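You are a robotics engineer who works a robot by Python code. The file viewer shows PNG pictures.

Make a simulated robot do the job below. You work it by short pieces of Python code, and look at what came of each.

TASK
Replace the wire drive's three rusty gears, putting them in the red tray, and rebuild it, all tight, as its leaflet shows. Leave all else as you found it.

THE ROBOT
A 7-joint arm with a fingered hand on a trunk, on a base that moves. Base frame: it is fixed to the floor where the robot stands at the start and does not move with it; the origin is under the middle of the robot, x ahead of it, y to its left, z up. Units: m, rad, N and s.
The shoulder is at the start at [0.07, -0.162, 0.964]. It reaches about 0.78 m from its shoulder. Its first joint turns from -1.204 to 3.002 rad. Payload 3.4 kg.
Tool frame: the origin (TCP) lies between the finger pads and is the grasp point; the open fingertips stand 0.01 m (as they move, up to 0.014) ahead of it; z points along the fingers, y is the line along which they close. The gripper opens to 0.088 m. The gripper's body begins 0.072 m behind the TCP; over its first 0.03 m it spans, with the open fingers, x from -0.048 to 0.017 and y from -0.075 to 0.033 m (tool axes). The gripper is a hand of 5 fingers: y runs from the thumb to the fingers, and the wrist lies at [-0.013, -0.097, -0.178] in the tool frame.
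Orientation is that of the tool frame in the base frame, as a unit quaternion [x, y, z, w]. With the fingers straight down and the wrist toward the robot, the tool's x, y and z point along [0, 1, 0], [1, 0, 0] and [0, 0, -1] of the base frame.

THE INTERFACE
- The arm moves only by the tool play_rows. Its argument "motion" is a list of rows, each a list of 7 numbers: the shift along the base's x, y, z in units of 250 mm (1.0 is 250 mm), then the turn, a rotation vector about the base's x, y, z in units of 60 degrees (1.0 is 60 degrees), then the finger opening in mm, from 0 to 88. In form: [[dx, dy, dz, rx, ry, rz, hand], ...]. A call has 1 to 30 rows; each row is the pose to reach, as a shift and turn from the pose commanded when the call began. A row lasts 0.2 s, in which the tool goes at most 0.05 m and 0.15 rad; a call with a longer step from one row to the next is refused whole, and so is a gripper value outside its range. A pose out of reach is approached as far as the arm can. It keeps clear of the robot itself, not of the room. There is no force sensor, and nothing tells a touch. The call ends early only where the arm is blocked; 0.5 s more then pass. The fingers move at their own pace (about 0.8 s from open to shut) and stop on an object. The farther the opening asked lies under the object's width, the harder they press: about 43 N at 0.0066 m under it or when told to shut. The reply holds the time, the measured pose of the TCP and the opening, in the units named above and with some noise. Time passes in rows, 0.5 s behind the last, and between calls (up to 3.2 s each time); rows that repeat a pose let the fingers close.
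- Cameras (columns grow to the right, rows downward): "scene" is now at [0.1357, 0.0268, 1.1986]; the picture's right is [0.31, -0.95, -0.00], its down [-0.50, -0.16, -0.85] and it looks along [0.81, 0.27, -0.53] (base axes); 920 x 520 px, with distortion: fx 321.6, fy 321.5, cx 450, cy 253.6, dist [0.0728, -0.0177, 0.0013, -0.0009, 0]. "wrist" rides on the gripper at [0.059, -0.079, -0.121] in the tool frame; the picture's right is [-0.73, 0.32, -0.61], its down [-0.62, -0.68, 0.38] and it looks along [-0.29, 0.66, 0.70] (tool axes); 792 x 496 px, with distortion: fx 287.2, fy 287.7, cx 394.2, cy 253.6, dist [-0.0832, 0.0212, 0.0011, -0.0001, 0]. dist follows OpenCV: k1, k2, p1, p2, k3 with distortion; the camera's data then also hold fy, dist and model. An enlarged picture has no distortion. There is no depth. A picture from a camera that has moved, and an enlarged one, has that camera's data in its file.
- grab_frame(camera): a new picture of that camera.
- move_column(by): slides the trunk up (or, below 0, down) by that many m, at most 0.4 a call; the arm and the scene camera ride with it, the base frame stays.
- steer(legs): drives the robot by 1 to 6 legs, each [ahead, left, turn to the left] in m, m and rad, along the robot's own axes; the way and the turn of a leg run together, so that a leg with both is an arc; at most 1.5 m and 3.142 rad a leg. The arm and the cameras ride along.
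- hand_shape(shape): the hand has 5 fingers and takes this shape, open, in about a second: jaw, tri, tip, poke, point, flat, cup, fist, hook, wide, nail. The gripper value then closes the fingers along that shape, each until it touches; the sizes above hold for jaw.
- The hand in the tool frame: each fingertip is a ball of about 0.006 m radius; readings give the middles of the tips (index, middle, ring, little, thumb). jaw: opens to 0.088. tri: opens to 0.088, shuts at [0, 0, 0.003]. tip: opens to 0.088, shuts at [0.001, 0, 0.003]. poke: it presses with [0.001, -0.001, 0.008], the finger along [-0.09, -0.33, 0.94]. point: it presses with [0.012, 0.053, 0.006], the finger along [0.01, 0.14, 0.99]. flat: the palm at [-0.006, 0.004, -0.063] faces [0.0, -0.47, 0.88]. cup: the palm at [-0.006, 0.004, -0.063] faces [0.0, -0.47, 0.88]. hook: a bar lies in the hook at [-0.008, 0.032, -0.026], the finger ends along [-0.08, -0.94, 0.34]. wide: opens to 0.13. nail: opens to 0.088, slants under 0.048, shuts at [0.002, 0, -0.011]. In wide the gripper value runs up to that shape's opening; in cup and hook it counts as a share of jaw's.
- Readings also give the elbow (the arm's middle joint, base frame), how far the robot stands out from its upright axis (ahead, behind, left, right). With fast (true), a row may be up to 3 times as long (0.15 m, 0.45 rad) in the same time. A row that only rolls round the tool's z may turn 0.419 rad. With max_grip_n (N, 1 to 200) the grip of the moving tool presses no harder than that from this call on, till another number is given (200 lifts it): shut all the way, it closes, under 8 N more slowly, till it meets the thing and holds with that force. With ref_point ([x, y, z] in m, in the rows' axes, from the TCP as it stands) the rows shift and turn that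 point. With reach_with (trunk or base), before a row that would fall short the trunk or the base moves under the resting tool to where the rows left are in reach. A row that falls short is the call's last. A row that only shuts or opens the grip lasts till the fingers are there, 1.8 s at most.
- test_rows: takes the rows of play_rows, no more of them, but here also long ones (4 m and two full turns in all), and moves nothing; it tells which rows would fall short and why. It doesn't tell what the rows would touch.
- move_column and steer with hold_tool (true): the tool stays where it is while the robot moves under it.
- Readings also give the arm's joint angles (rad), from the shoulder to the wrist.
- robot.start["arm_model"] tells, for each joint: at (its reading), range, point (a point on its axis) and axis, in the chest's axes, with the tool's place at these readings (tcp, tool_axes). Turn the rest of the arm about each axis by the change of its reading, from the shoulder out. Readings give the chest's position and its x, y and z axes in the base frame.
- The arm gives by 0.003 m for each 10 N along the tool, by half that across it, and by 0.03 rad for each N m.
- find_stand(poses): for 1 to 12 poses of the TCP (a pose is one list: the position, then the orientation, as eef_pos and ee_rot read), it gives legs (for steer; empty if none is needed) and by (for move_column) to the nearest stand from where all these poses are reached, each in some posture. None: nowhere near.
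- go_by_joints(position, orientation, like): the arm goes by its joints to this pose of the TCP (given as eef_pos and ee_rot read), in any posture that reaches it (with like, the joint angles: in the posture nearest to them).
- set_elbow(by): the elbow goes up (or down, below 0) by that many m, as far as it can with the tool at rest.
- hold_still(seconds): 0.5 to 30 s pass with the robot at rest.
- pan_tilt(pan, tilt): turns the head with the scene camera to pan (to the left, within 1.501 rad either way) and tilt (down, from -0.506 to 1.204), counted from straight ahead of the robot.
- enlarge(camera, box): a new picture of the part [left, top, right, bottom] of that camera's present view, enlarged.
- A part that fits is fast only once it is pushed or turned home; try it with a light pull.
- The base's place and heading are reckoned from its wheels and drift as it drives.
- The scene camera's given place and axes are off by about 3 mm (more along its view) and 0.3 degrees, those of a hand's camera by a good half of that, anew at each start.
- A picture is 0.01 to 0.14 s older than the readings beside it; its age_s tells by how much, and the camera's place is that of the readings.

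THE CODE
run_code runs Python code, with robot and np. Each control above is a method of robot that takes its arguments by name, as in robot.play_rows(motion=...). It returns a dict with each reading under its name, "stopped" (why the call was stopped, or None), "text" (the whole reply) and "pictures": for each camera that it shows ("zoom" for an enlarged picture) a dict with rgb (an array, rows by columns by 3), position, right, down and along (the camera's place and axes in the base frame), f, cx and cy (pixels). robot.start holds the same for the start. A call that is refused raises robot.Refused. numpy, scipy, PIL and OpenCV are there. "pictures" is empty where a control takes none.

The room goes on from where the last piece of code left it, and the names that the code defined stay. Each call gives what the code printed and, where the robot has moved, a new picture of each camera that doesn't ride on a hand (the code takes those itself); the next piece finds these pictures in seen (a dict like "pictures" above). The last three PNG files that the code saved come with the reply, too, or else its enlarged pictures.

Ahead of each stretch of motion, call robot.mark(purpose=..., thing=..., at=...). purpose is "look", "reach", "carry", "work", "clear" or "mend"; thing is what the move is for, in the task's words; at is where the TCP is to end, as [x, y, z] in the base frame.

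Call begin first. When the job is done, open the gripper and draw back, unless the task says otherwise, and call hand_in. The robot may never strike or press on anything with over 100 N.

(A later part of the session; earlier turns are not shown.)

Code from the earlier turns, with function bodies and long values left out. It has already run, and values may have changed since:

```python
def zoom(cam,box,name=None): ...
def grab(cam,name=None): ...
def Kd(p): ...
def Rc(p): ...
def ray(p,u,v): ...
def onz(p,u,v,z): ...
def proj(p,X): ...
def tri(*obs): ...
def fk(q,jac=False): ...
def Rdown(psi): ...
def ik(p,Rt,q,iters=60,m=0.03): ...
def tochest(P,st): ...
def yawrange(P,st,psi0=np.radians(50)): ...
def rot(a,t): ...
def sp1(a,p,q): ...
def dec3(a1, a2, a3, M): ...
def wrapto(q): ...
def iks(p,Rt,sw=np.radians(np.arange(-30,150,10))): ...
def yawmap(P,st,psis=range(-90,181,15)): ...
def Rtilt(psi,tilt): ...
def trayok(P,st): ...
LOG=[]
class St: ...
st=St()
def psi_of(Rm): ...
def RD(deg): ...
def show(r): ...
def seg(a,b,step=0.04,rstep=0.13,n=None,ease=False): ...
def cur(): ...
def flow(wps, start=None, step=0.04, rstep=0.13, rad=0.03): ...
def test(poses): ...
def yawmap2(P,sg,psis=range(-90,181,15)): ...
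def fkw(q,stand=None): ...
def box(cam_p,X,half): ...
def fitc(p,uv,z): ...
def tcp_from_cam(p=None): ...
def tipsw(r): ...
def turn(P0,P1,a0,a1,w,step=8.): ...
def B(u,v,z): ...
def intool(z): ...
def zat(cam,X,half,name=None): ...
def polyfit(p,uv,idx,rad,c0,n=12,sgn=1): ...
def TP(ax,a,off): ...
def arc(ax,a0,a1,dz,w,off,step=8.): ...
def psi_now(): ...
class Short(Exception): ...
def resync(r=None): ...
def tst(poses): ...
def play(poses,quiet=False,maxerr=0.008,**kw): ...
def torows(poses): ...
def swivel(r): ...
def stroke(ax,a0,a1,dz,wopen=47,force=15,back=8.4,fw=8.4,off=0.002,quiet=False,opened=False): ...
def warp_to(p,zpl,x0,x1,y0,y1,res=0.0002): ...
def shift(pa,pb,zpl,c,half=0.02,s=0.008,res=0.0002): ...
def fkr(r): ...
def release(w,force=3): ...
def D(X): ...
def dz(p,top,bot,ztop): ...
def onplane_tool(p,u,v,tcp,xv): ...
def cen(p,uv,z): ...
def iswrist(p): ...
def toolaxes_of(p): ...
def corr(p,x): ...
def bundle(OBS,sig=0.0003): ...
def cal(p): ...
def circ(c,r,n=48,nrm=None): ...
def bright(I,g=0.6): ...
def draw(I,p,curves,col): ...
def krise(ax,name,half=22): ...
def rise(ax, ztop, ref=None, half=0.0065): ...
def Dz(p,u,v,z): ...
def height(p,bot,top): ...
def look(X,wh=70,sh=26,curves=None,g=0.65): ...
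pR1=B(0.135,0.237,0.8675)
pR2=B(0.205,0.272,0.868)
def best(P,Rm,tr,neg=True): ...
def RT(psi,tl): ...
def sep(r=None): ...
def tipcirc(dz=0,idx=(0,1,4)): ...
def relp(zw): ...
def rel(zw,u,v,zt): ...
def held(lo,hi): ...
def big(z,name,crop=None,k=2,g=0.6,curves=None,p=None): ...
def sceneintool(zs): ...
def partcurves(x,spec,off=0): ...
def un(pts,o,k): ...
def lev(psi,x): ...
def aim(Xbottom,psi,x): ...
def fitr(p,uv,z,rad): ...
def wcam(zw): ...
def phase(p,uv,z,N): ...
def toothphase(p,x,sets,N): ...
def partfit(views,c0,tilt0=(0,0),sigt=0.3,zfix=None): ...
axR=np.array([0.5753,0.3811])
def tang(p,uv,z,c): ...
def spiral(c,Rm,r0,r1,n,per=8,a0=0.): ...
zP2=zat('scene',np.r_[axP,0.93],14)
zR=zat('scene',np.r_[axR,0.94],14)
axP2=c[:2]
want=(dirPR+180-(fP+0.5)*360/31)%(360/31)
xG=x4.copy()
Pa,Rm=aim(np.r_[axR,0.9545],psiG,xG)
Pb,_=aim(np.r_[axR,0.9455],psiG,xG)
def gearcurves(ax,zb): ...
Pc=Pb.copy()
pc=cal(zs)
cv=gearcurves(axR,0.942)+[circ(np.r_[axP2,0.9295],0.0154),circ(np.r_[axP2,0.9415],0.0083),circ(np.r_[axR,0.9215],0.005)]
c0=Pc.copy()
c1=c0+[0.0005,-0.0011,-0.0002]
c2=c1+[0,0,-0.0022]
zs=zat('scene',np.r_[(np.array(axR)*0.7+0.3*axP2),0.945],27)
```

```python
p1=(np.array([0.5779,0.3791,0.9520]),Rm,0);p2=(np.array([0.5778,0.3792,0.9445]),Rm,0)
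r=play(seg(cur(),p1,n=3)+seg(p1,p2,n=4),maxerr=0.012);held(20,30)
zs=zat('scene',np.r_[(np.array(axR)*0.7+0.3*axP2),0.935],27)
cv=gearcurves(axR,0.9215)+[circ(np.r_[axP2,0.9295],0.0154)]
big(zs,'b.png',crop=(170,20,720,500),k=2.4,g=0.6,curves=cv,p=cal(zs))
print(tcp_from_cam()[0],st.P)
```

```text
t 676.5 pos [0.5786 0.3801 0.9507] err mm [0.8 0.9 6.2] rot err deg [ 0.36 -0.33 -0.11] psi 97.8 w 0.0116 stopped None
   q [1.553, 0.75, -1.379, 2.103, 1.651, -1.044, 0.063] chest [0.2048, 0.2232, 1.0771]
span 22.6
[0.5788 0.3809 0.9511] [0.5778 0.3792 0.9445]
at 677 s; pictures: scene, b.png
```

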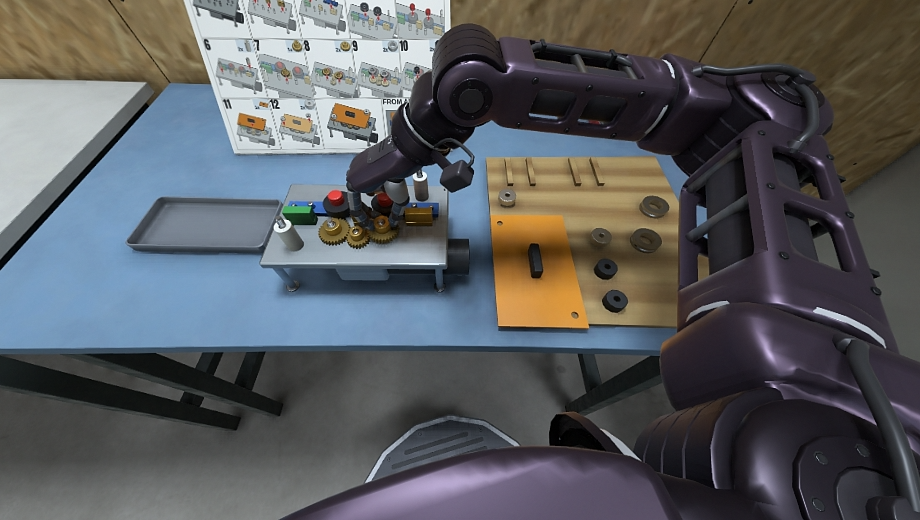

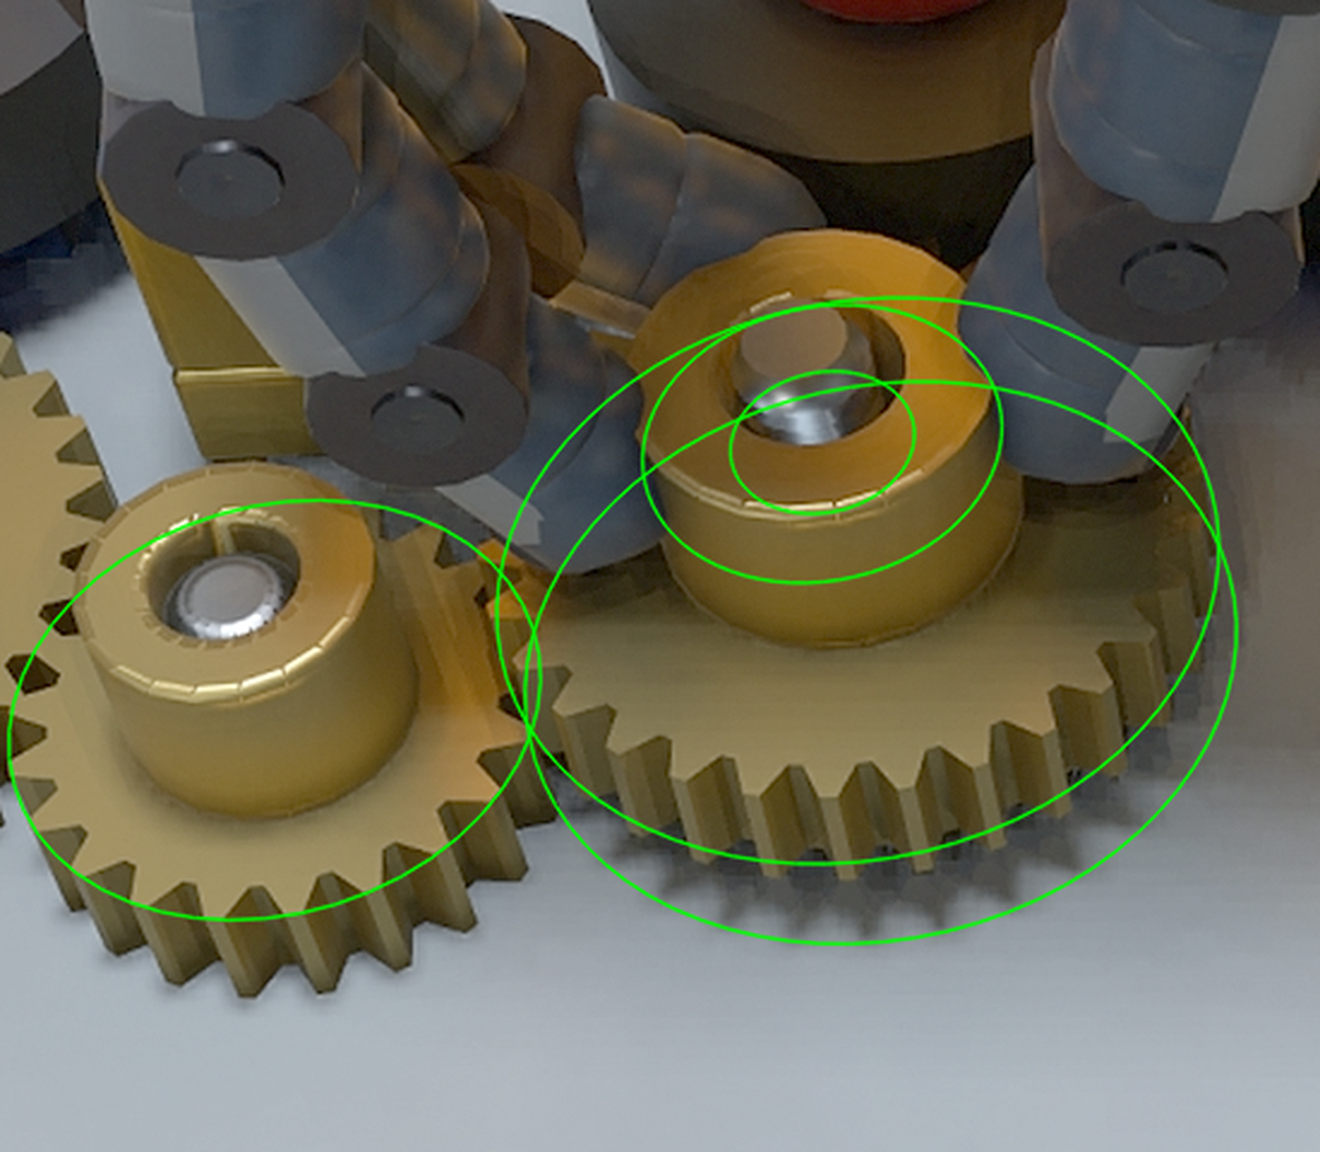

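```python
pc=cal(zs)
uv=un([(516,660),(556,708),(610,750),(676,778),(752,793),(833,796),(912,788),(985,765),(1054,733),(1109,690),(1153,640),(1182,586)],(170,20),2.4)
th=tang(pc,uv,0.9375,np.array(axR));m=np.exp(1j*31*np.radians(th)).mean();print(np.round(th%(360/31),1),np.degrees(np.angle(m))/31%(360/31),abs(m),want)
print(fitc(pc,uv,0.9375)[0])
zw=zat('wrist',np.r_[np.array(axR)*0.45+axP2*0.55,0.932],45);big(zw,'a.png',k=1.6,g=0.6)
z2=zat('scene',np.r_[np.array(axR)*0.45+axP2*0.55,0.932],10);big(z2,'b.png',k=1.3,g=0.55)
```

```text
[7.4 7.7 8.3 8.4 8.6 8.9 8.5 7.7 6.9 5.7 4.7 3.7] 7.455029908554145 0.688181472330371 9.480401058963022
[0.5738 0.3798 0.0209]
at 677 s; pictures: a.png, b.png
```

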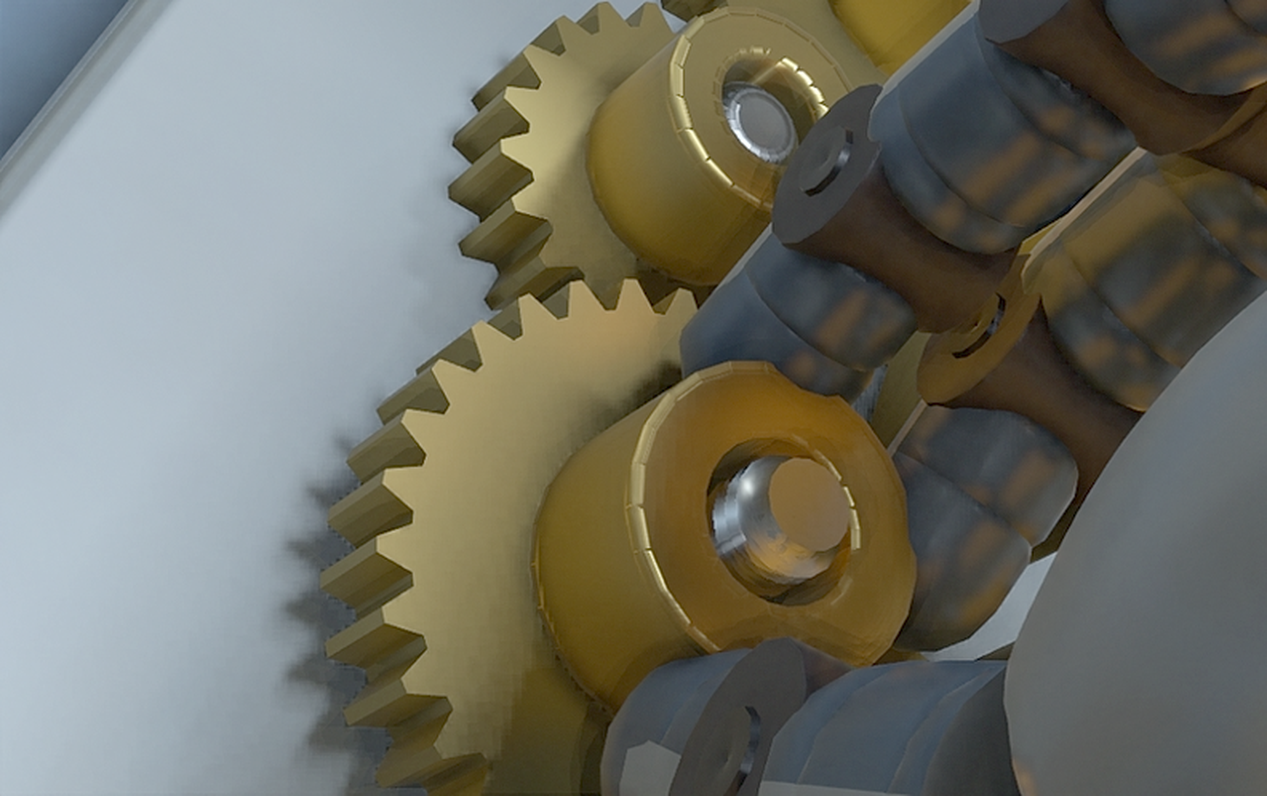

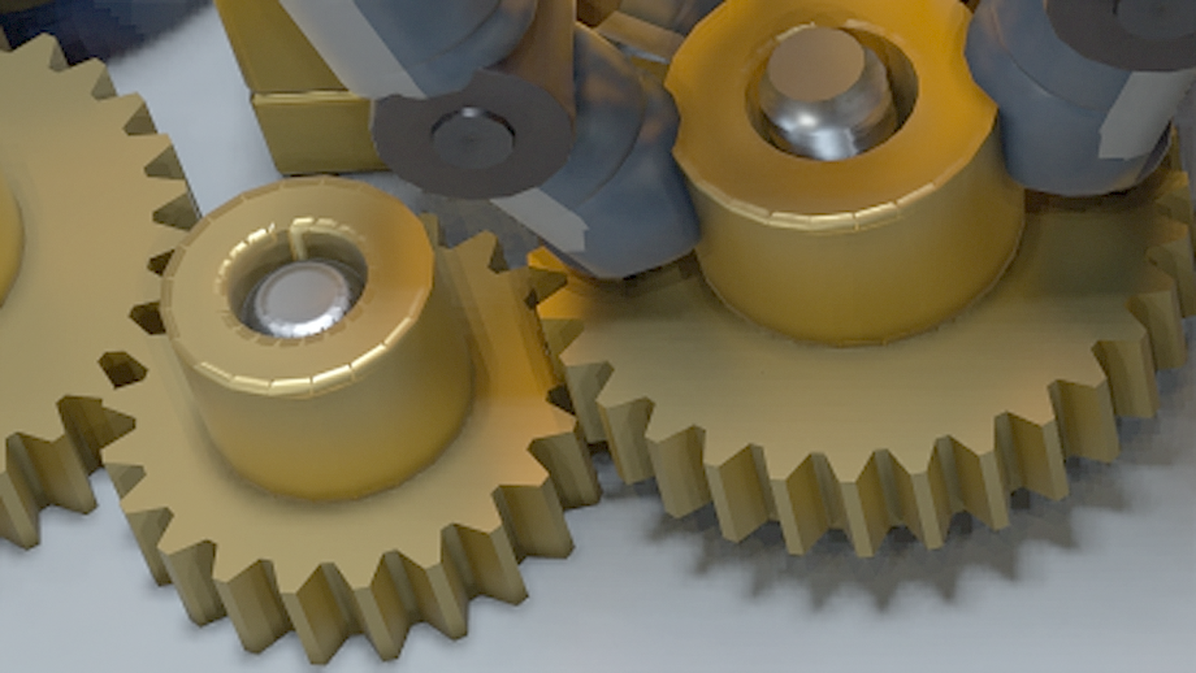

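```python
for z_ in (0.935,0.936,0.937,0.938): print(z_,phase(pc,uv,z_,31))
pwc=wcam(zw)
wg=un([(686,291),(629,280),(577,282),(525,296),(478,324),(437,364),(406,414),(384,474),(378,541),(384,613),(402,684),(436,748)],(0,0),1.6)
wp=un([(652,4),(606,4),(561,17),(528,48),(507,91),(503,144),(514,202),(544,262)],(0,0),1.6)
for dz in (-0.001,0,0.001):
    a=phase(pwc,wg,0.9365+dz,31);b=phase(pwc,wp,0.929+dz,21);d=np.degrees(np.arctan2(*(a[0][:2]-b[0][:2])[::-1]))
    f=((b[1]-d)/(360/21)+0.5)%1-0.5;print(a,b,d,np.linalg.norm(a[0][:2]-b[0][:2]),'want',(d+180-(f+0.5)*360/31)%(360/31))
```

```text
0.935 (array([0.5757, 0.3808, 0.0211]), np.float64(6.049938837199719), np.float64(0.5398691321116111))
0.936 (array([0.5749, 0.3804, 0.021 ]), np.float64(6.049938837610154), np.float64(0.5398691319279904))
0.937 (array([0.5742, 0.38  , 0.0209]), np.float64(6.049938837879878), np.float64(0.5398691318139992))
0.938 (array([0.5734, 0.3796, 0.0209]), np.float64(6.04993883778498), np.float64(0.5398691319050866))
(array([0.5764, 0.385 , 0.0224]), np.float64(6.139022116862899), np.float64(0.9759694719159225)) (array([0.561 , 0.4184, 0.0158]), np.float64(12.519709393517418), np.float64(0.9896926762939966)) -65.14987115719217 0.036730045625836746 want 9.977187179423918
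(array([0.5761, 0.3843, 0.0222]), np.float64(6.139022116883267), np.float64(0.9759694718981888)) (array([0.5608, 0.4175, 0.0157]), np.float64(12.51970939351109), np.float64(0.9896926763004033)) -65.19705538368966 0.03650039956581008 want 9.89803944465822
(array([0.5758, 0.3836, 0.022 ]), np.float64(6.139022116886784), np.float64(0.9759694718858013)) (array([0.5606, 0.4165, 0.0156]), np.float64(12.519709393467238), np.float64(0.9896926763059026)) -65.24483706532534 0.036270778573276576 want 9.81788952710549
at 677 s; pictures: none, as the robot has not moved
```

```python
c0=np.array([0.5778,0.3792,0.9490])
ps=[(c0,lev(98.5,xG),0),(c0+[0,0.0001,0],lev(100.3,xG),0),(c0+[0,0.0002,-0.0005],lev(101.8,xG),0)]
Rm=lev(102.0,xG);p2=np.array([0.5777,0.3793,0.9445])
ps+=seg(ps[-1],(p2,Rm,0),n=2)
r=play(ps,maxerr=0.012);held(20,30)
z2=zat('scene',np.r_[np.array(axR)*0.65+axP2*0.35,0.932],16);big(z2,'b.png',k=1.3,g=0.55,curves=cv,p=cal(z2))
print(tcp_from_cam()[0],st.P)
```

```text
t 677.9 pos [0.5791 0.3796 0.9465] err mm [1.4 0.3 2. ] rot err deg [-0.01 -0.19 -0.52] psi 101.4 w 0.0116 stopped None
   q [1.546, 0.744, -1.389, 2.075, 1.703, -1.044, -0.038] chest [0.205, 0.2238, 1.0796]
span 23.0
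[0.5799 0.3795 0.9463] [0.5777 0.3793 0.9445]
at 678 s; pictures: scene, b.png
```

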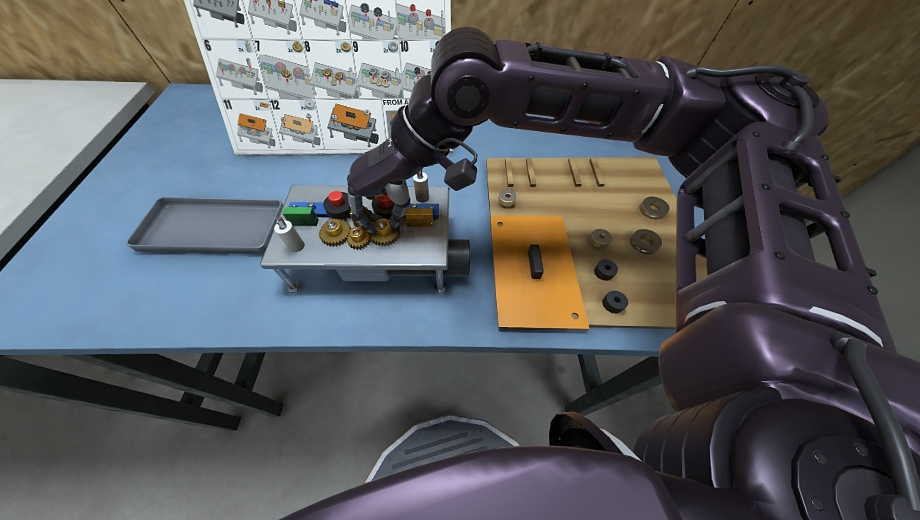

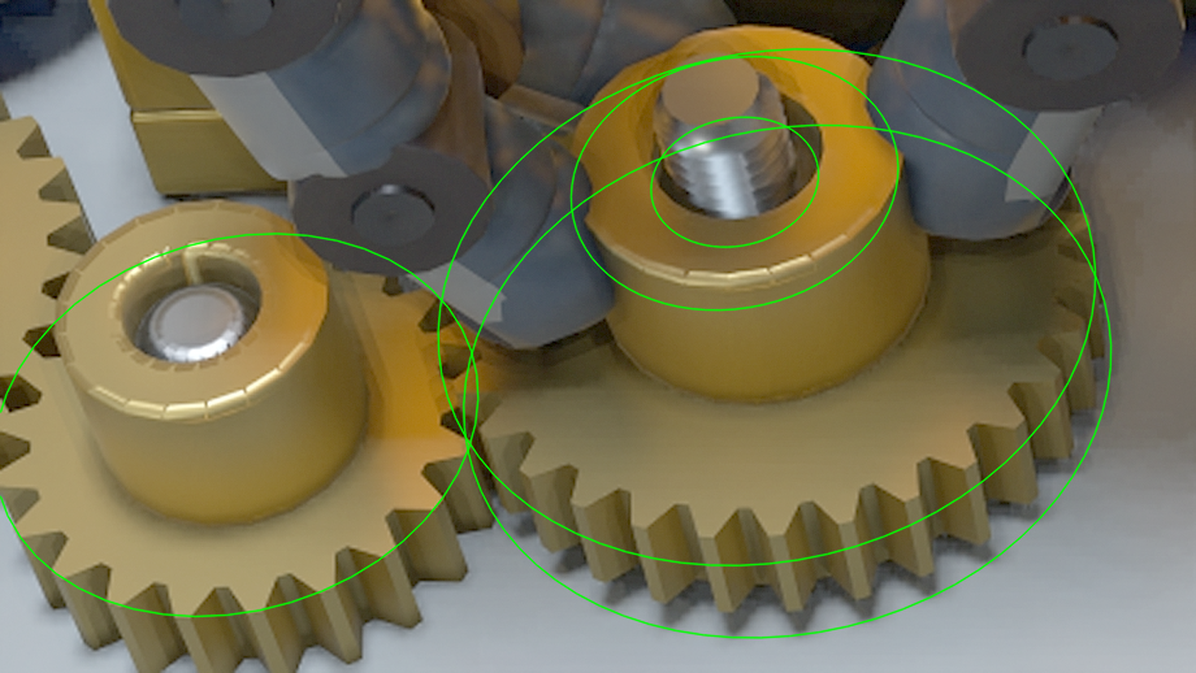

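```python
p3=(np.array([0.5772,0.3794,0.9380]),Rm,0)
r=play(seg(cur(),p3,n=3),maxerr=0.012);held(20,30)
z2=zat('scene',np.r_[np.array(axR)*0.65+axP2*0.35,0.932],16);big(z2,'b.png',k=1.3,g=0.55,curves=cv,p=cal(z2))
print(tcp_from_cam()[0],st.P)
for nm,c,z_ in (('R1',pR1,0.869),('R2',pR2,0.869)): print(nm,c)
zr=zat('scene',np.r_[(np.array(pR1[:2])+np.array(pR2[:2]))/2,0.865],36);big(zr,'a.png',k=1.3,g=0.7,curves=[circ(np.r_[pR1[:2],0.869],0.02),circ(np.r_[pR2[:2],0.869],0.02)],p=cal(zr))
```

```text
t 678.6 pos [0.5795 0.3798 0.9437] err mm [2.3 0.4 5.7] rot err deg [ 0.1  -0.18 -0.41] psi 101.5 w 0.0117 stopped None
   q [1.539, 0.744, -1.393, 2.075, 1.695, -1.04, -0.04] chest [0.2044, 0.2226, 1.0796]
span 23.0
[0.5798 0.3803 0.9446] [0.5772 0.3794 0.938 ]
R1 [ 0.6647 -0.0045  0.8675]
R2 [ 0.739  -0.0292  0.868 ]
at 679 s; pictures: scene, b.png, a.png
```

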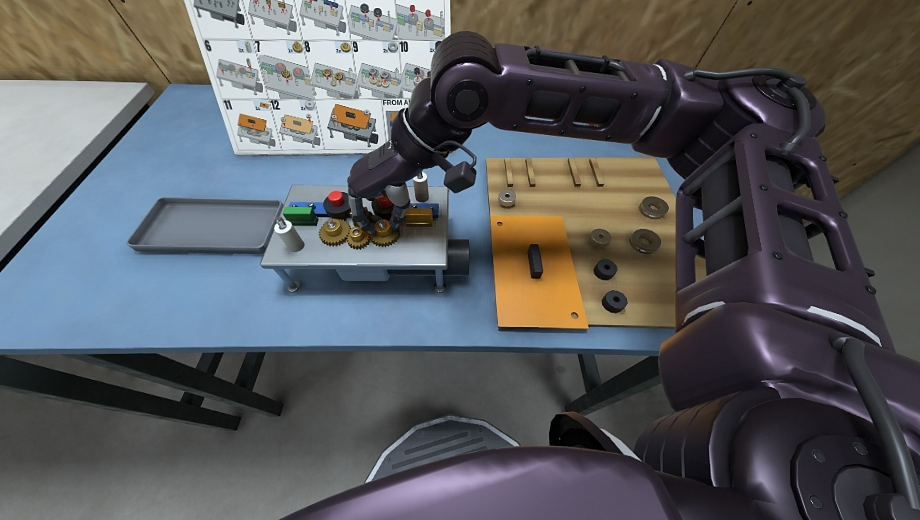

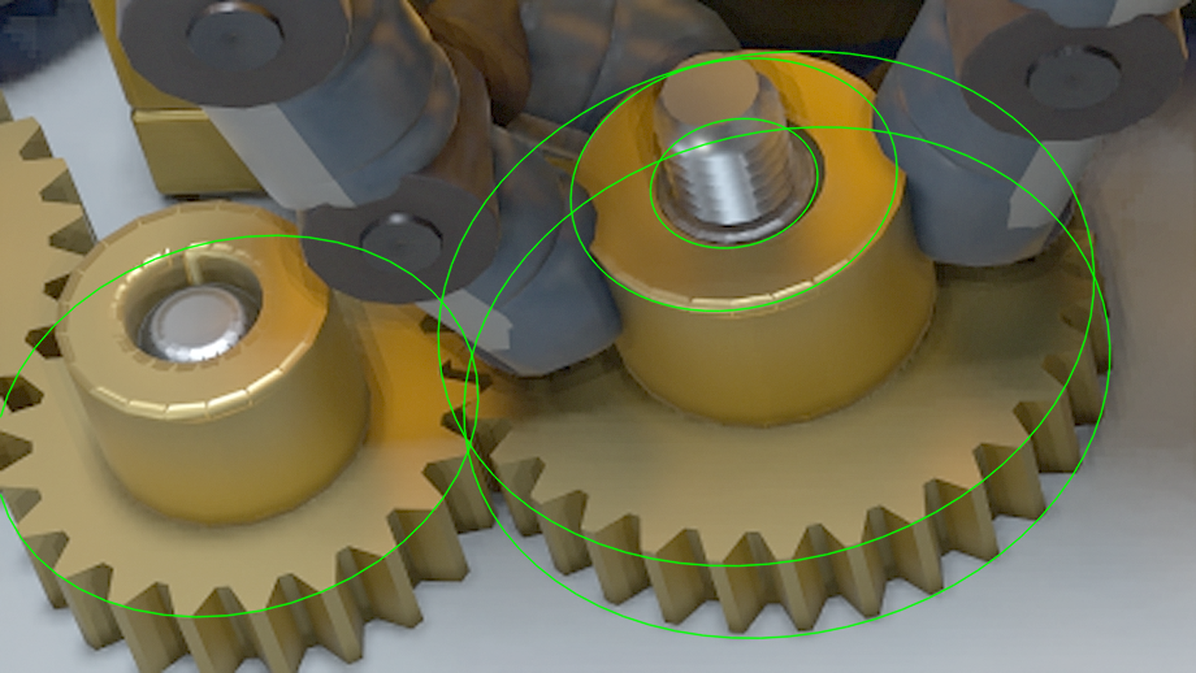

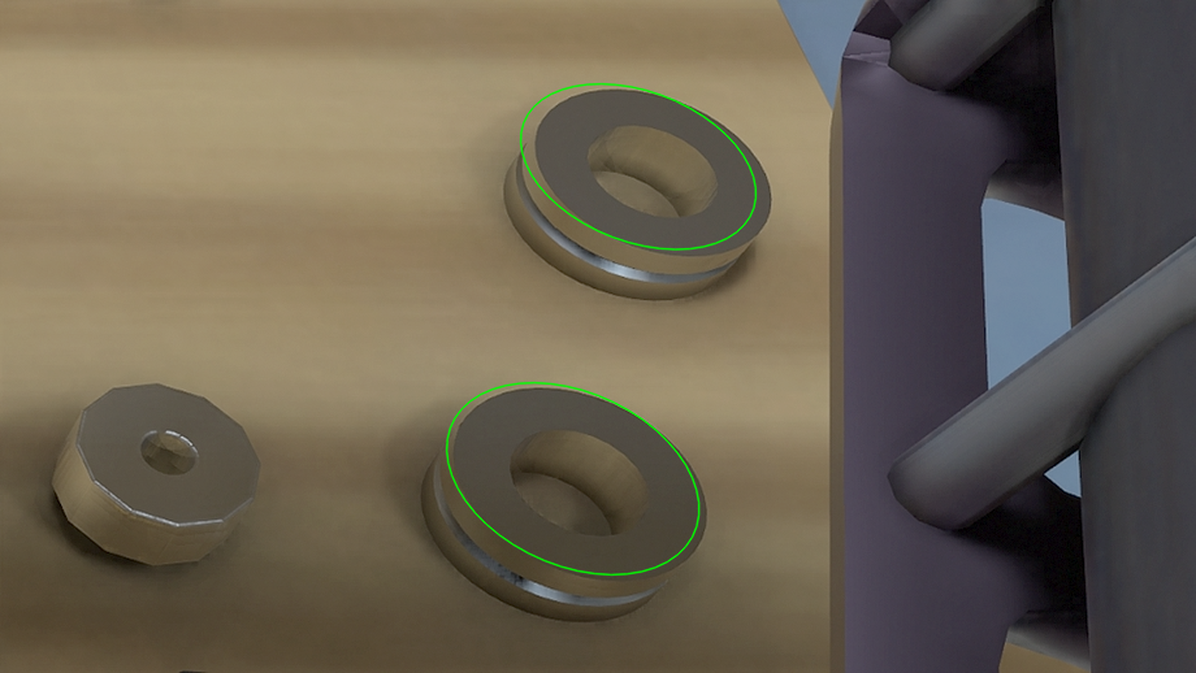

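```python
for i,(P_,R_,w_,rd) in enumerate(LOG):
    if rd.get('shape')=='tip' and rd['time']<620:
        t=np.array(rd['fingertips'])
        print(i,rd['time'],np.round(P_,4),'psi %.1f'%psi_of(R_),'tilt %.1f'%np.degrees(np.arccos(-R_[2,2])),w_,'meas',rd['eef_pos'],rd['width'],t[0],t[4],round(rd['chest position'][2],3))
pz=cal(zr)
for uv in ([(588,157),(600,133),(640,126),(690,147),(717,185),(705,212),(665,217),(615,197)],[(511,468),(525,438),(565,429),(620,452),(647,495),(632,528),(590,533),(535,508)]):
    print(fitc(pz,un(uv,(0,0),1.3),0.869)[:2])
```

```text
126 520.1 [0.5753 0.3808 0.966 ] psi 86.2 tilt 0.0 49.0 meas [0.5747, 0.3816, 0.9652] 0.0457 [-0.0002  0.0281  0.004 ] [ 0.0005 -0.0283  0.0033] 1.228
127 521.4 [0.5753 0.3812 0.9415] psi 88.0 tilt 0.0 52.5 meas [0.5742, 0.3832, 0.9424] 0.0511 [0.0005 0.0326 0.0032] [ 0.0003 -0.0326  0.0017] 1.228
128 522.5 [0.5756 0.3807 0.9405] psi 88.0 tilt 0.0 0 meas [0.5744, 0.3832, 0.9421] 0.0343 [0.0003 0.0231 0.0033] [ 0.0003 -0.0231  0.0018] 1.23
129 524.1 [0.5756 0.3807 0.9685] psi 88.0 tilt 0.0 0.0 meas [0.5733, 0.3829, 0.9672] 0.0335 [0.0003 0.0231 0.0033] [ 0.0003 -0.0231  0.0018] 1.227
130 527.5 [ 0.6647 -0.0045  0.8675] psi 88.0 tilt 0.0 0.0 meas [0.6644, -0.0024, 0.8681] 0.0335 [0.0003 0.0231 0.0033] [ 0.0003 -0.0231  0.0018] 1.226
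131 528.1 [ 0.6647 -0.0045  0.8675] psi 88.0 tilt 0.0 0 meas [0.6644, -0.0024, 0.8682] 0.0349 [0.0003 0.0231 0.0033] [ 0.0003 -0.0234  0.0018] 1.226
132 529.7 [ 0.6647 -0.0045  0.8675] psi 88.0 tilt 0.0 52 meas [0.6642, -0.0026, 0.8678] 0.0521 [0.0006 0.0319 0.0025] [ 0.0004 -0.0327  0.0026] 1.226
133 533.2 [0.5667 0.447  0.962 ] psi 51.2 tilt 0.0 49.0 meas [0.5654, 0.4476, 0.9608] 0.0486 [0.0005 0.0313 0.0025] [ 0.0002 -0.0317  0.0016] 1.224
134 534.7 [0.5674 0.4452 0.941 ] psi 51.2 tilt 0.0 49.0 meas [0.5664, 0.4461, 0.9421] 0.0477 [-0.001   0.0287  0.0036] [ 0.0002 -0.0317  0.0016] 1.226
135 536.4 [0.567  0.4454 0.9407] psi 51.2 tilt 0.0 0 meas [0.5656, 0.4467, 0.9422] 0.0317 [0.     0.0209 0.0029] [-0.0001 -0.0234  0.0021] 1.224
136 538.0 [0.567  0.4454 0.9687] psi 51.2 tilt 0.0 0.0 meas [0.5678, 0.4487, 0.9701] 0.031 [0.0011 0.0209 0.0026] [ 0.     -0.0239  0.0027] 1.224
137 542.0 [ 0.739  -0.0292  0.868 ] psi 52.0 tilt 0.0 0.0 meas [0.7383, -0.0276, 0.8679] 0.0319 [0.0011 0.0209 0.0026] [ 0.001  -0.0233  0.0019] 1.224
138 542.6 [ 0.739  -0.0292  0.868 ] psi 52.0 tilt 0.0 0 meas [0.7378, -0.0271, 0.8678] 0.0325 [0.     0.021  0.0029] [ 0.0012 -0.0246  0.0025] 1.224
139 544.2 [ 0.739  -0.0292  0.868 ] psi 52.0 tilt 0.0 52 meas [0.7378, -0.0267, 0.8681] 0.0518 [-0.0003  0.0308  0.0021] [-0.0002 -0.0329  0.0023] 1.224
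140 547.3 [0.5753 0.3812 0.995 ] psi 88.0 tilt 0.0 36.0 meas [0.5761, 0.3825, 0.9952] 0.0361 [0.0002 0.0224 0.0034] [ 0.     -0.0254  0.0012] 1.229
141 551.0 [0.5748 0.38   0.962 ] psi 88.0 tilt 0.0 36.0 meas [0.5756, 0.38, 0.9608] 0.037 [0.     0.0243 0.0036] [-0.0001 -0.0245  0.0024] 1.082
142 553.0 [0.5745 0.3804 0.9402] psi 88.0 tilt 0.0 0 meas [0.5745, 0.381, 0.9422] 0.0232 [-0.0002  0.0192  0.0033] [ 0.     -0.0165  0.0032] 1.082
143 554.3 [0.5745 0.3804 0.9552] psi 88.0 tilt 0.0 0.0 meas [0.5763, 0.3809, 0.9551] 0.0178 [0.0013 0.0129 0.0038] [ 0.0005 -0.0132  0.0025] 1.082
144 559.7 [1.01   0.016  0.8945] psi -8.0 tilt 15.0 0.0 meas [1.0133, 0.0171, 0.8972] 0.0179 [0.0039 0.0122 0.0031] [-0.0016 -0.0125  0.002 ] 1.079
145 560.8 [1.008  0.012  0.8725] psi -8.0 tilt 15.0 0.0 meas [1.0119, 0.0118, 0.8752] 0.0178 [0.0039 0.0122 0.0031] [-0.0016 -0.0125  0.002 ] 1.079
146 561.4 [1.008  0.012  0.8725] psi -8.0 tilt 15.0 0 meas [1.0114, 0.0116, 0.875] 0.019 [0.     0.014  0.0027] [-0.0004 -0.0135  0.0021] 1.08
147 562.8 [1.008  0.012  0.8725] psi -8.0 tilt 15.0 32 meas [1.0116, 0.0127, 0.8739] 0.0343 [0.0001 0.0217 0.003 ] [ 0.0004 -0.0238  0.0018] 1.08
148 567.2 [0.5667 0.4455 0.962 ] psi 55.0 tilt 0.0 33.0 meas [0.5674, 0.445, 0.9649] 0.0339 [0.0001 0.0217 0.003 ] [ 0.0007 -0.0232  0.002 ] 1.078
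149 570.1 [0.5658 0.4462 0.9385] psi 55.0 tilt 0.0 0 meas [0.567, 0.4472, 0.9428] 0.021 [0.0004 0.016  0.003 ] [ 0.0004 -0.0197  0.0031] 1.078
150 572.8 [0.5658 0.4462 0.9785] psi 55.0 tilt 0.0 0.0 meas [0.5681, 0.4463, 0.9784] 0.0001 [0.0019 0.0034 0.0029] [-0.0013 -0.003   0.0008] 1.078
151 576.8 [0.5656 0.446  0.9418] psi 55.0 tilt 0.0 0 meas [0.5671, 0.4472, 0.9436] 0.0194 [0.0011 0.0125 0.0033] [ 0.     -0.0152  0.0014] 1.078
152 578.7 [0.5656 0.446  0.9818] psi 55.0 tilt 0.0 0.0 meas [0.5682, 0.446, 0.9827] 0.015 [0.0018 0.0136 0.0037] [-0.0006 -0.0136  0.0017] 1.077
153 583.8 [ 1.01   -0.064   0.8735] psi -12.0 tilt 20.0 0.0 meas [1.0097, -0.0646, 0.8764] 0.0153 [-0.0001  0.0129  0.003 ] [ 0.0032 -0.0133  0.0023] 1.082
154 584.5 [ 1.01   -0.064   0.8735] psi -12.0 tilt 20.0 0 meas [1.0098, -0.0641, 0.8763] 0.0162 [0.0009 0.015  0.0023] [ 0.0024 -0.0136  0.0026] 1.082
155 586.5 [ 1.01   -0.064   0.8735] psi -12.0 tilt 20.0 32 meas [1.0094, -0.0622, 0.874] 0.033 [0.     0.0221 0.0031] [-0.0001 -0.0233  0.0017] 1.081
156 591.8 [0.5602 0.4123 0.96  ] psi 90.0 tilt 0.0 30.0 meas [0.5627, 0.4109, 0.9646] 0.0312 [-0.0005  0.0205  0.0044] [ 0.0002 -0.0218  0.0026] 1.078
157 594.7 [0.5598 0.4131 0.9415] psi 96.0 tilt 0.0 0 meas [0.5609, 0.4127, 0.9434] 0.0124 [0.0009 0.0093 0.0031] [-0.0002 -0.0123  0.002 ] 1.078
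158 596.4 [0.5598 0.4131 0.9735] psi 96.0 tilt 0.0 0.0 meas [0.5618, 0.4136, 0.9744] 0.0122 [0.0009 0.0093 0.0031] [-0.0002 -0.0123  0.002 ] 1.078
159 601.0 [ 1.009  -0.024   0.8925] psi -10.0 tilt 17.0 0.0 meas [1.0118, -0.0227, 0.8904] 0.0117 [0.0021 0.01   0.0028] [ 0.0008 -0.0115  0.0014] 1.079
160 602.1 [ 1.008  -0.0235  0.8725] psi -10.0 tilt 17.0 0.0 meas [1.0104, -0.0236, 0.8746] 0.0113 [0.0017 0.011  0.0038] [ 0.0021 -0.0106  0.0025] 1.078
161 602.8 [ 1.008  -0.0235  0.8725] psi -10.0 tilt 17.0 0 meas [1.0102, -0.0235, 0.8745] 0.0114 [0.0006 0.0119 0.0037] [ 0.0021 -0.0106  0.0025] 1.078
162 604.8 [ 1.008  -0.0235  0.8725] psi -10.0 tilt 17.0 28 meas [1.0099, -0.0235, 0.8737] 0.0291 [-0.0005  0.0204  0.0025] [-0.0003 -0.0209  0.0019] 1.078
163 609.6 [0.7269 0.1308 0.897 ] psi 90.0 tilt 0.0 30.0 meas [0.7291, 0.13, 0.8979] 0.0309 [0.0003 0.0216 0.0031] [-0.0009 -0.022   0.0027] 1.079
164 612.3 [0.7238 0.1318 0.878 ] psi 90.0 tilt 0.0 0 meas [0.7257, 0.1323, 0.8782] 0.0108 [0.0024 0.0043 0.001 ] [-0.0001 -0.0063  0.0001] 1.079
165 616.6 [0.5598 0.4131 0.967 ] psi 96.0 tilt 0.0 0.0 meas [0.5603, 0.4139, 0.9684] 0.0 [0.001  0.0024 0.0026] [-0.0019 -0.0036  0.0021] 1.078
166 619.1 [0.7443 0.1395 0.97  ] psi 90.0 tilt 0.0 80.0 meas [0.7494, 0.1425, 0.9687] 0.0798 [0.     0.0424 0.0039] [-0.0005 -0.0468  0.0025] 1.081
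(array([ 0.7377, -0.0316,  0.011 ]), np.float64(0.0003919599502414904))
(array([ 0.6639, -0.0056,  0.0109]), np.float64(0.0002565594684647652))
at 679 s; pictures: none, as the robot has not moved
```

```python
robot.mark(purpose='clear',thing='new right gear',at=[0.578,0.38,0.99])
pa=np.array([0.5778,0.3794,0.9428])
play([(pa,Rm,0)],quiet=True,max_grip_n=3)
play([(pa,Rm,24)],quiet=True)
C1=np.array([0.6639,-0.0052,0.8675])
robot.mark(purpose='reach',thing='first feed roller',at=list(C1))
b0=np.array([-0.002,0,0])
ps=flow([(np.array([0.578,0.379,1.005]),Rm,24),(np.array([0.605,0.22,0.995]),RD(94),40),(C1+b0+[0,0,0.062],RD(88),60)],step=0.04,rad=0.03)
play(ps,quiet=True)
r=robot.hand_shape(shape='tip');st.last=r;st.w=88
r=play(seg(cur(),(C1+b0+[0,0,0.02],RD(88),54),n=3))
zw=zat('wrist',C1+[0,0,0],80)
Pt,Rt=tcp_from_cam();zt=Pt[2]-0.869
big(zw,'a.png',k=1.4,g=0.7,curves=[circ([0,0,zt],0.02),circ([0,0,zt],0.0108)],p=relp(zw))
zD=zat('scene',np.r_[axP2,0.935],42);big(zD,'b.png',k=1.4,g=0.7)
print(Pt,st.last['fingertips'])
```

```text
t 686.4 pos [ 0.665  -0.0032  0.888 ] err mm [3.1 2.  0.5] rot err deg [-0.23  0.   -0.06] psi 87.9 w 0.0607 stopped None
   q [1.314, 1.745, -1.403, 1.819, 2.187, -1.199, -1.203] chest [0.206, 0.2221, 1.0792]
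[ 0.6647 -0.0039  0.8871] [[0.0001, 0.0338, 0.0038], [-0.0074, -0.0031, -0.0412], [-0.0214, -0.0062, -0.047], [-0.0304, -0.0066, -0.0523], [0.0002, -0.0311, 0.0034]]
at 687 s; pictures: scene, a.png, b.png
```

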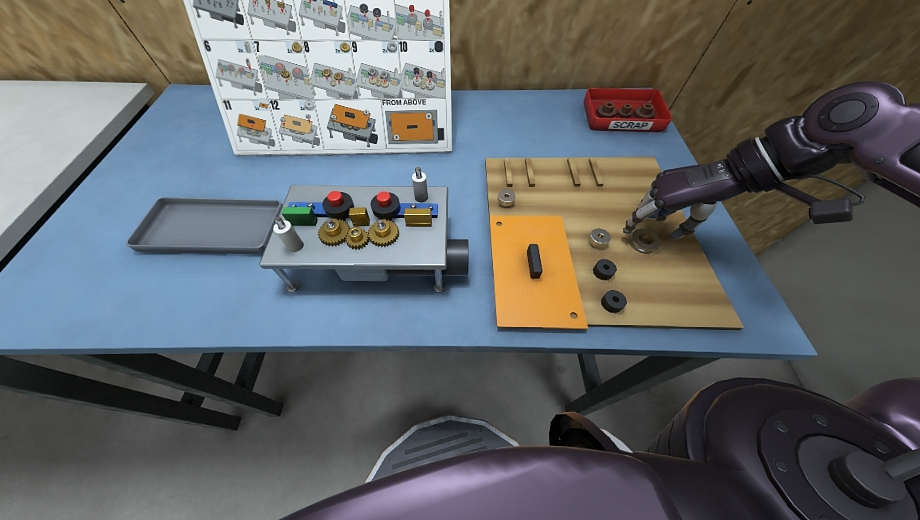

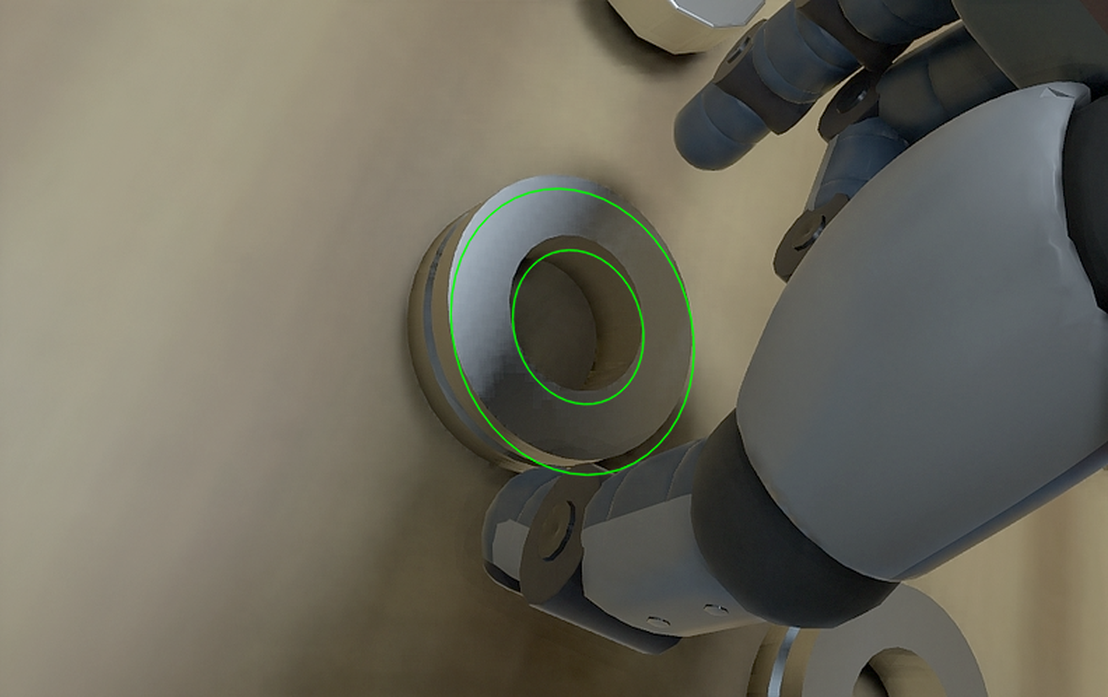

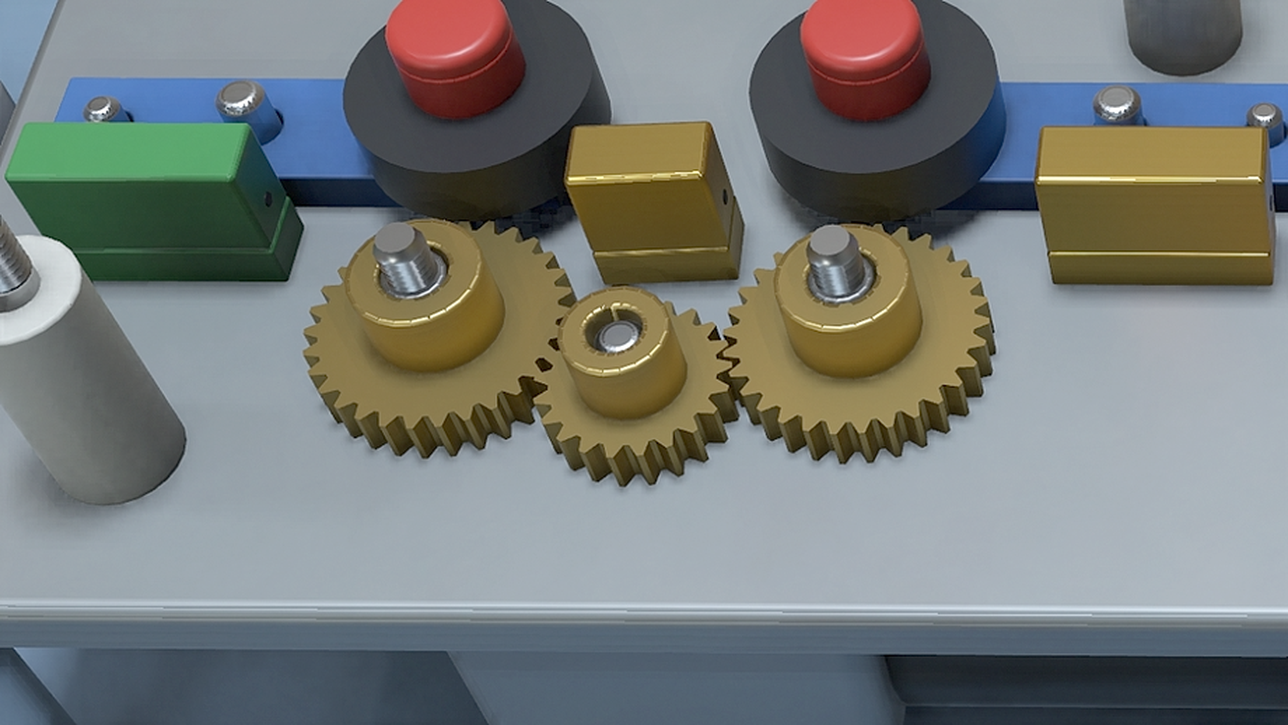

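```python
pw=relp(zw)
ring=un([(448,300),(470,215),(540,176),(620,195),(680,275),(689,380),(660,435),(590,461),(500,425)],(0,0),1.4)
bore=un([(510,290),(525,253),(565,235),(615,258),(641,320),(625,375),(580,391),(530,360)],(0,0),1.4)
for z_ in (zt-0.002,zt,zt+0.002): print(round(z_,4),np.round(fitc(pw,ring,z_)[0]*1e3,2),np.round(fitc(pw,bore,z_)[0]*1e3,2))
c=fitc(pw,ring,zt)[0];d=Rt@np.r_[c[:2],0];print(d*1e3)
```

```text
0.0161 [ 1.95  0.24 20.05] [ 2.12  0.3  10.84]
0.0181 [ 1.11  1.41 20.34] [ 1.28  1.48 11.  ]
0.0201 [ 0.27  2.59 20.63] [ 0.44  2.66 11.16]
[-1.0604  1.4509 -0.0039]
at 687 s; pictures: none, as the robot has not moved
```

```python
Pg=np.r_[st.P[:2]+[-0.0012,0.0004],0.8672]
robot.mark(purpose='reach',thing='first feed roller',at=list(Pg))
r=play([(Pg+[0,0,0.009],RD(88),52),(Pg+[0,0,0.002],RD(88),52),(Pg,RD(88),52)])
zw=zat('wrist',Pg+[0,0,0],80)
Pt,Rt=tcp_from_cam();zt=Pt[2]-0.869
big(zw,'a.png',k=1.4,g=0.7,curves=[circ([0,0,zt],0.02),circ([0,0,zt],0.0108)],p=relp(zw))
print(Pt,st.last['fingertips'])
```

```text
t 687.5 pos [ 0.6625 -0.0039  0.8681] err mm [1.8 0.9 0.9] rot err deg [-0.11  0.   -0.06] psi 87.9 w 0.0525 stopped None
   q [1.286, 1.747, -1.447, 1.826, 2.19, -1.136, -1.244] chest [0.2056, 0.2222, 1.0793]
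[ 0.663  -0.005   0.8691] [[-0.0003, 0.0315, 0.0042], [-0.0062, -0.0027, -0.0404], [-0.0214, -0.0062, -0.047], [-0.0308, -0.0075, -0.0521], [-0.0001, -0.0327, 0.0015]]
at 687 s; pictures: scene, a.png
```

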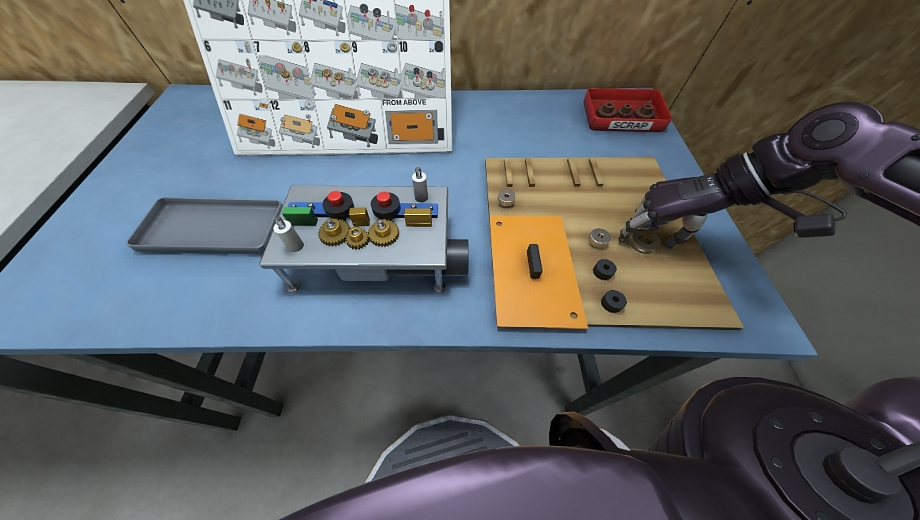

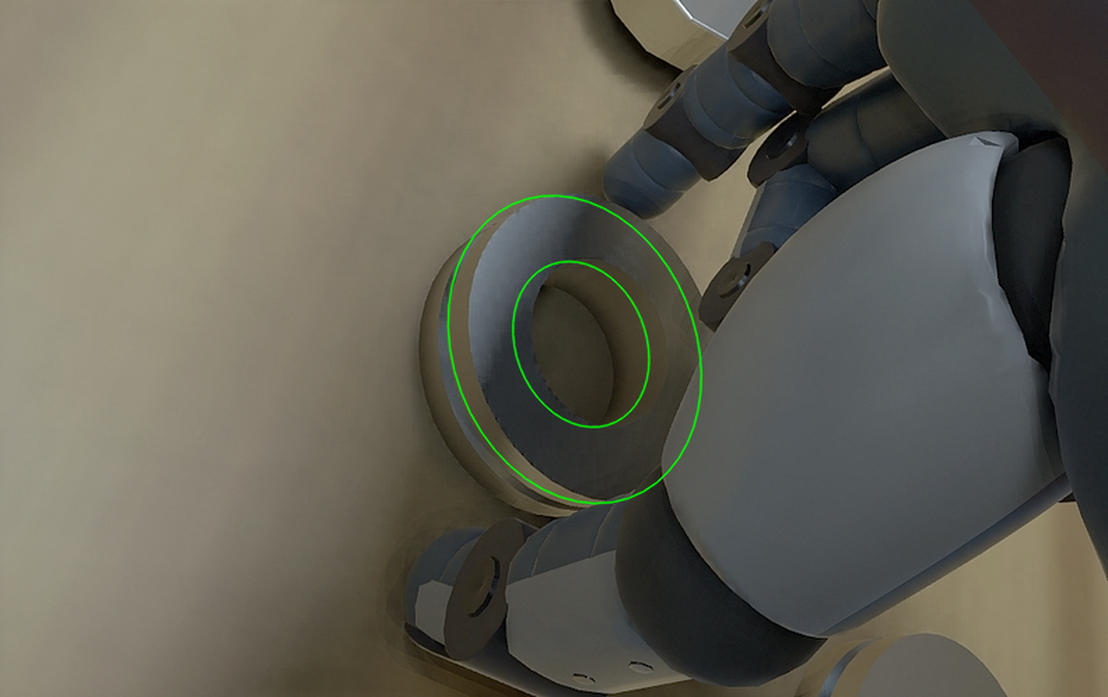

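```python
pw=relp(zw)
ring=un([(468,320),(478,255),(510,210),(560,195),(600,203),(660,245),(700,320),(480,390),(520,460),(565,492),(605,499)],(0,0),1.4)
bore=un([(532,330),(540,288),(558,266),(590,261),(630,282),(662,345),(660,390),(640,418),(605,425),(565,405),(540,370)],(0,0),1.4)
for z_ in (-0.004,-0.002,0): print(round(z_,4),np.round(fitc(pw,ring,z_)[0]*1e3,2),np.round(fitc(pw,bore,z_)[0]*1e3,2))
zs=zat('scene',Pg,22);big(zs,'b.png',k=1.3,g=0.7)
```

```text
-0.004 [ 0.58 -1.5  19.09] [-0.05 -1.13 10.46]
-0.002 [-0.43 -0.14 19.41] [-1.08  0.22 10.64]
0 [-1.44  1.21 19.74] [-2.1   1.58 10.81]
at 687 s; pictures: b.png
```

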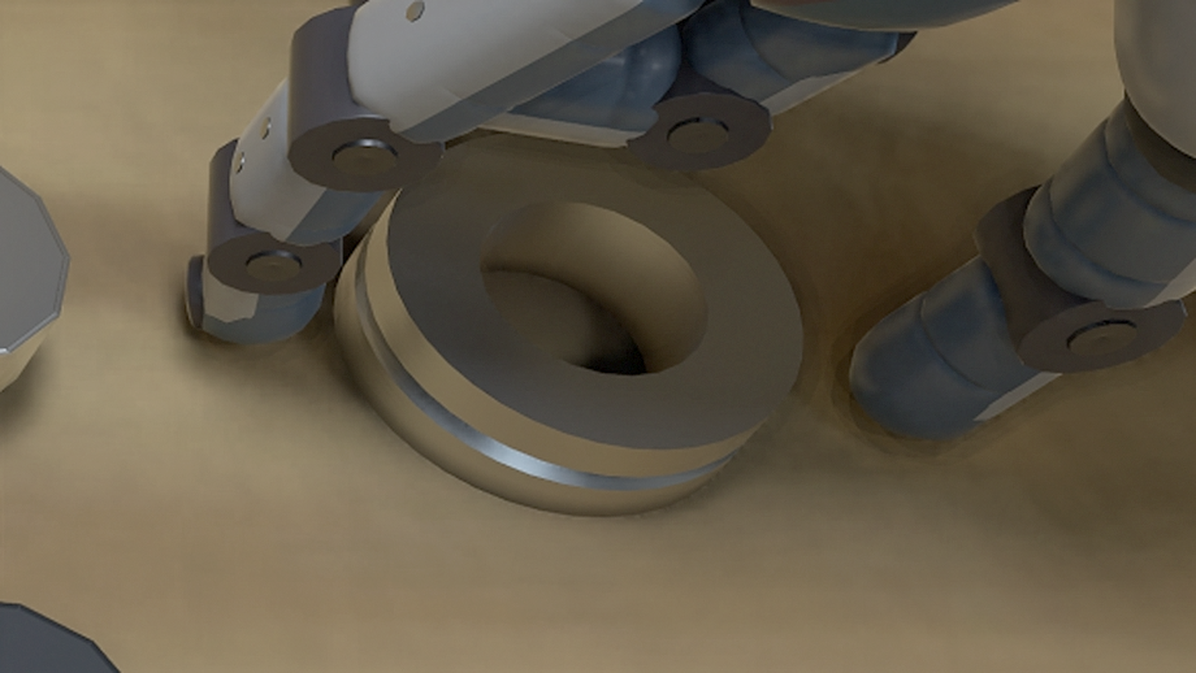

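```python
Pg=Pg+[0.0006,0,0.0003]
r=play([(Pg,RD(88),0)],max_grip_n=14);print(st.last['fingertips'])
if held(41,49):
    robot.mark(purpose='carry',thing='first feed roller to the right gear',at=[axR[0],axR[1],0.9415])
    Pab=np.r_[axR,0.970]-[0.0013,0.0005,0]
    w0=(Pg+[0,0,0.012],RD(88),0)
    ps=seg(cur(),w0,n=2)
    ps+=flow([(Pg+[-0.005,0.01,0.075],RD(88),0),(np.array([0.585,0.27,0.995]),RD(88),0),(Pab+[0,0,0.02],RD(88),0),(Pab+[0,0,0.004],RD(88),0)],start=w0,step=0.035,rad=0.04)+[(Pab,RD(88),0)]
    r=play(ps);held(41,49)
    zw=zat('wrist',np.r_[axR,0.958],70);big(zw,'a.png',k=1.6,g=0.7)
    zs=zat('scene',np.r_[axR,0.955],24);big(zs,'b.png',k=1.4,g=0.7)
    print(tcp_from_cam()[0],st.P,st.last['fingertips'])
```

```text
t 688.4 pos [ 0.6627 -0.0035  0.8682] err mm [1.4 1.3 0.7] rot err deg [-0.   -0.11 -0.06] psi 87.9 w 0.0408 stopped None
   q [1.286, 1.747, -1.447, 1.824, 2.194, -1.136, -1.246] chest [0.2056, 0.2225, 1.0792]
[[0.0003, 0.0275, 0.003], [-0.0062, -0.0027, -0.0404], [-0.0214, -0.0062, -0.047], [-0.0308, -0.0075, -0.0521], [0.0002, -0.0238, 0.0031]]
span 51.3
at 689 s; pictures: scene
```

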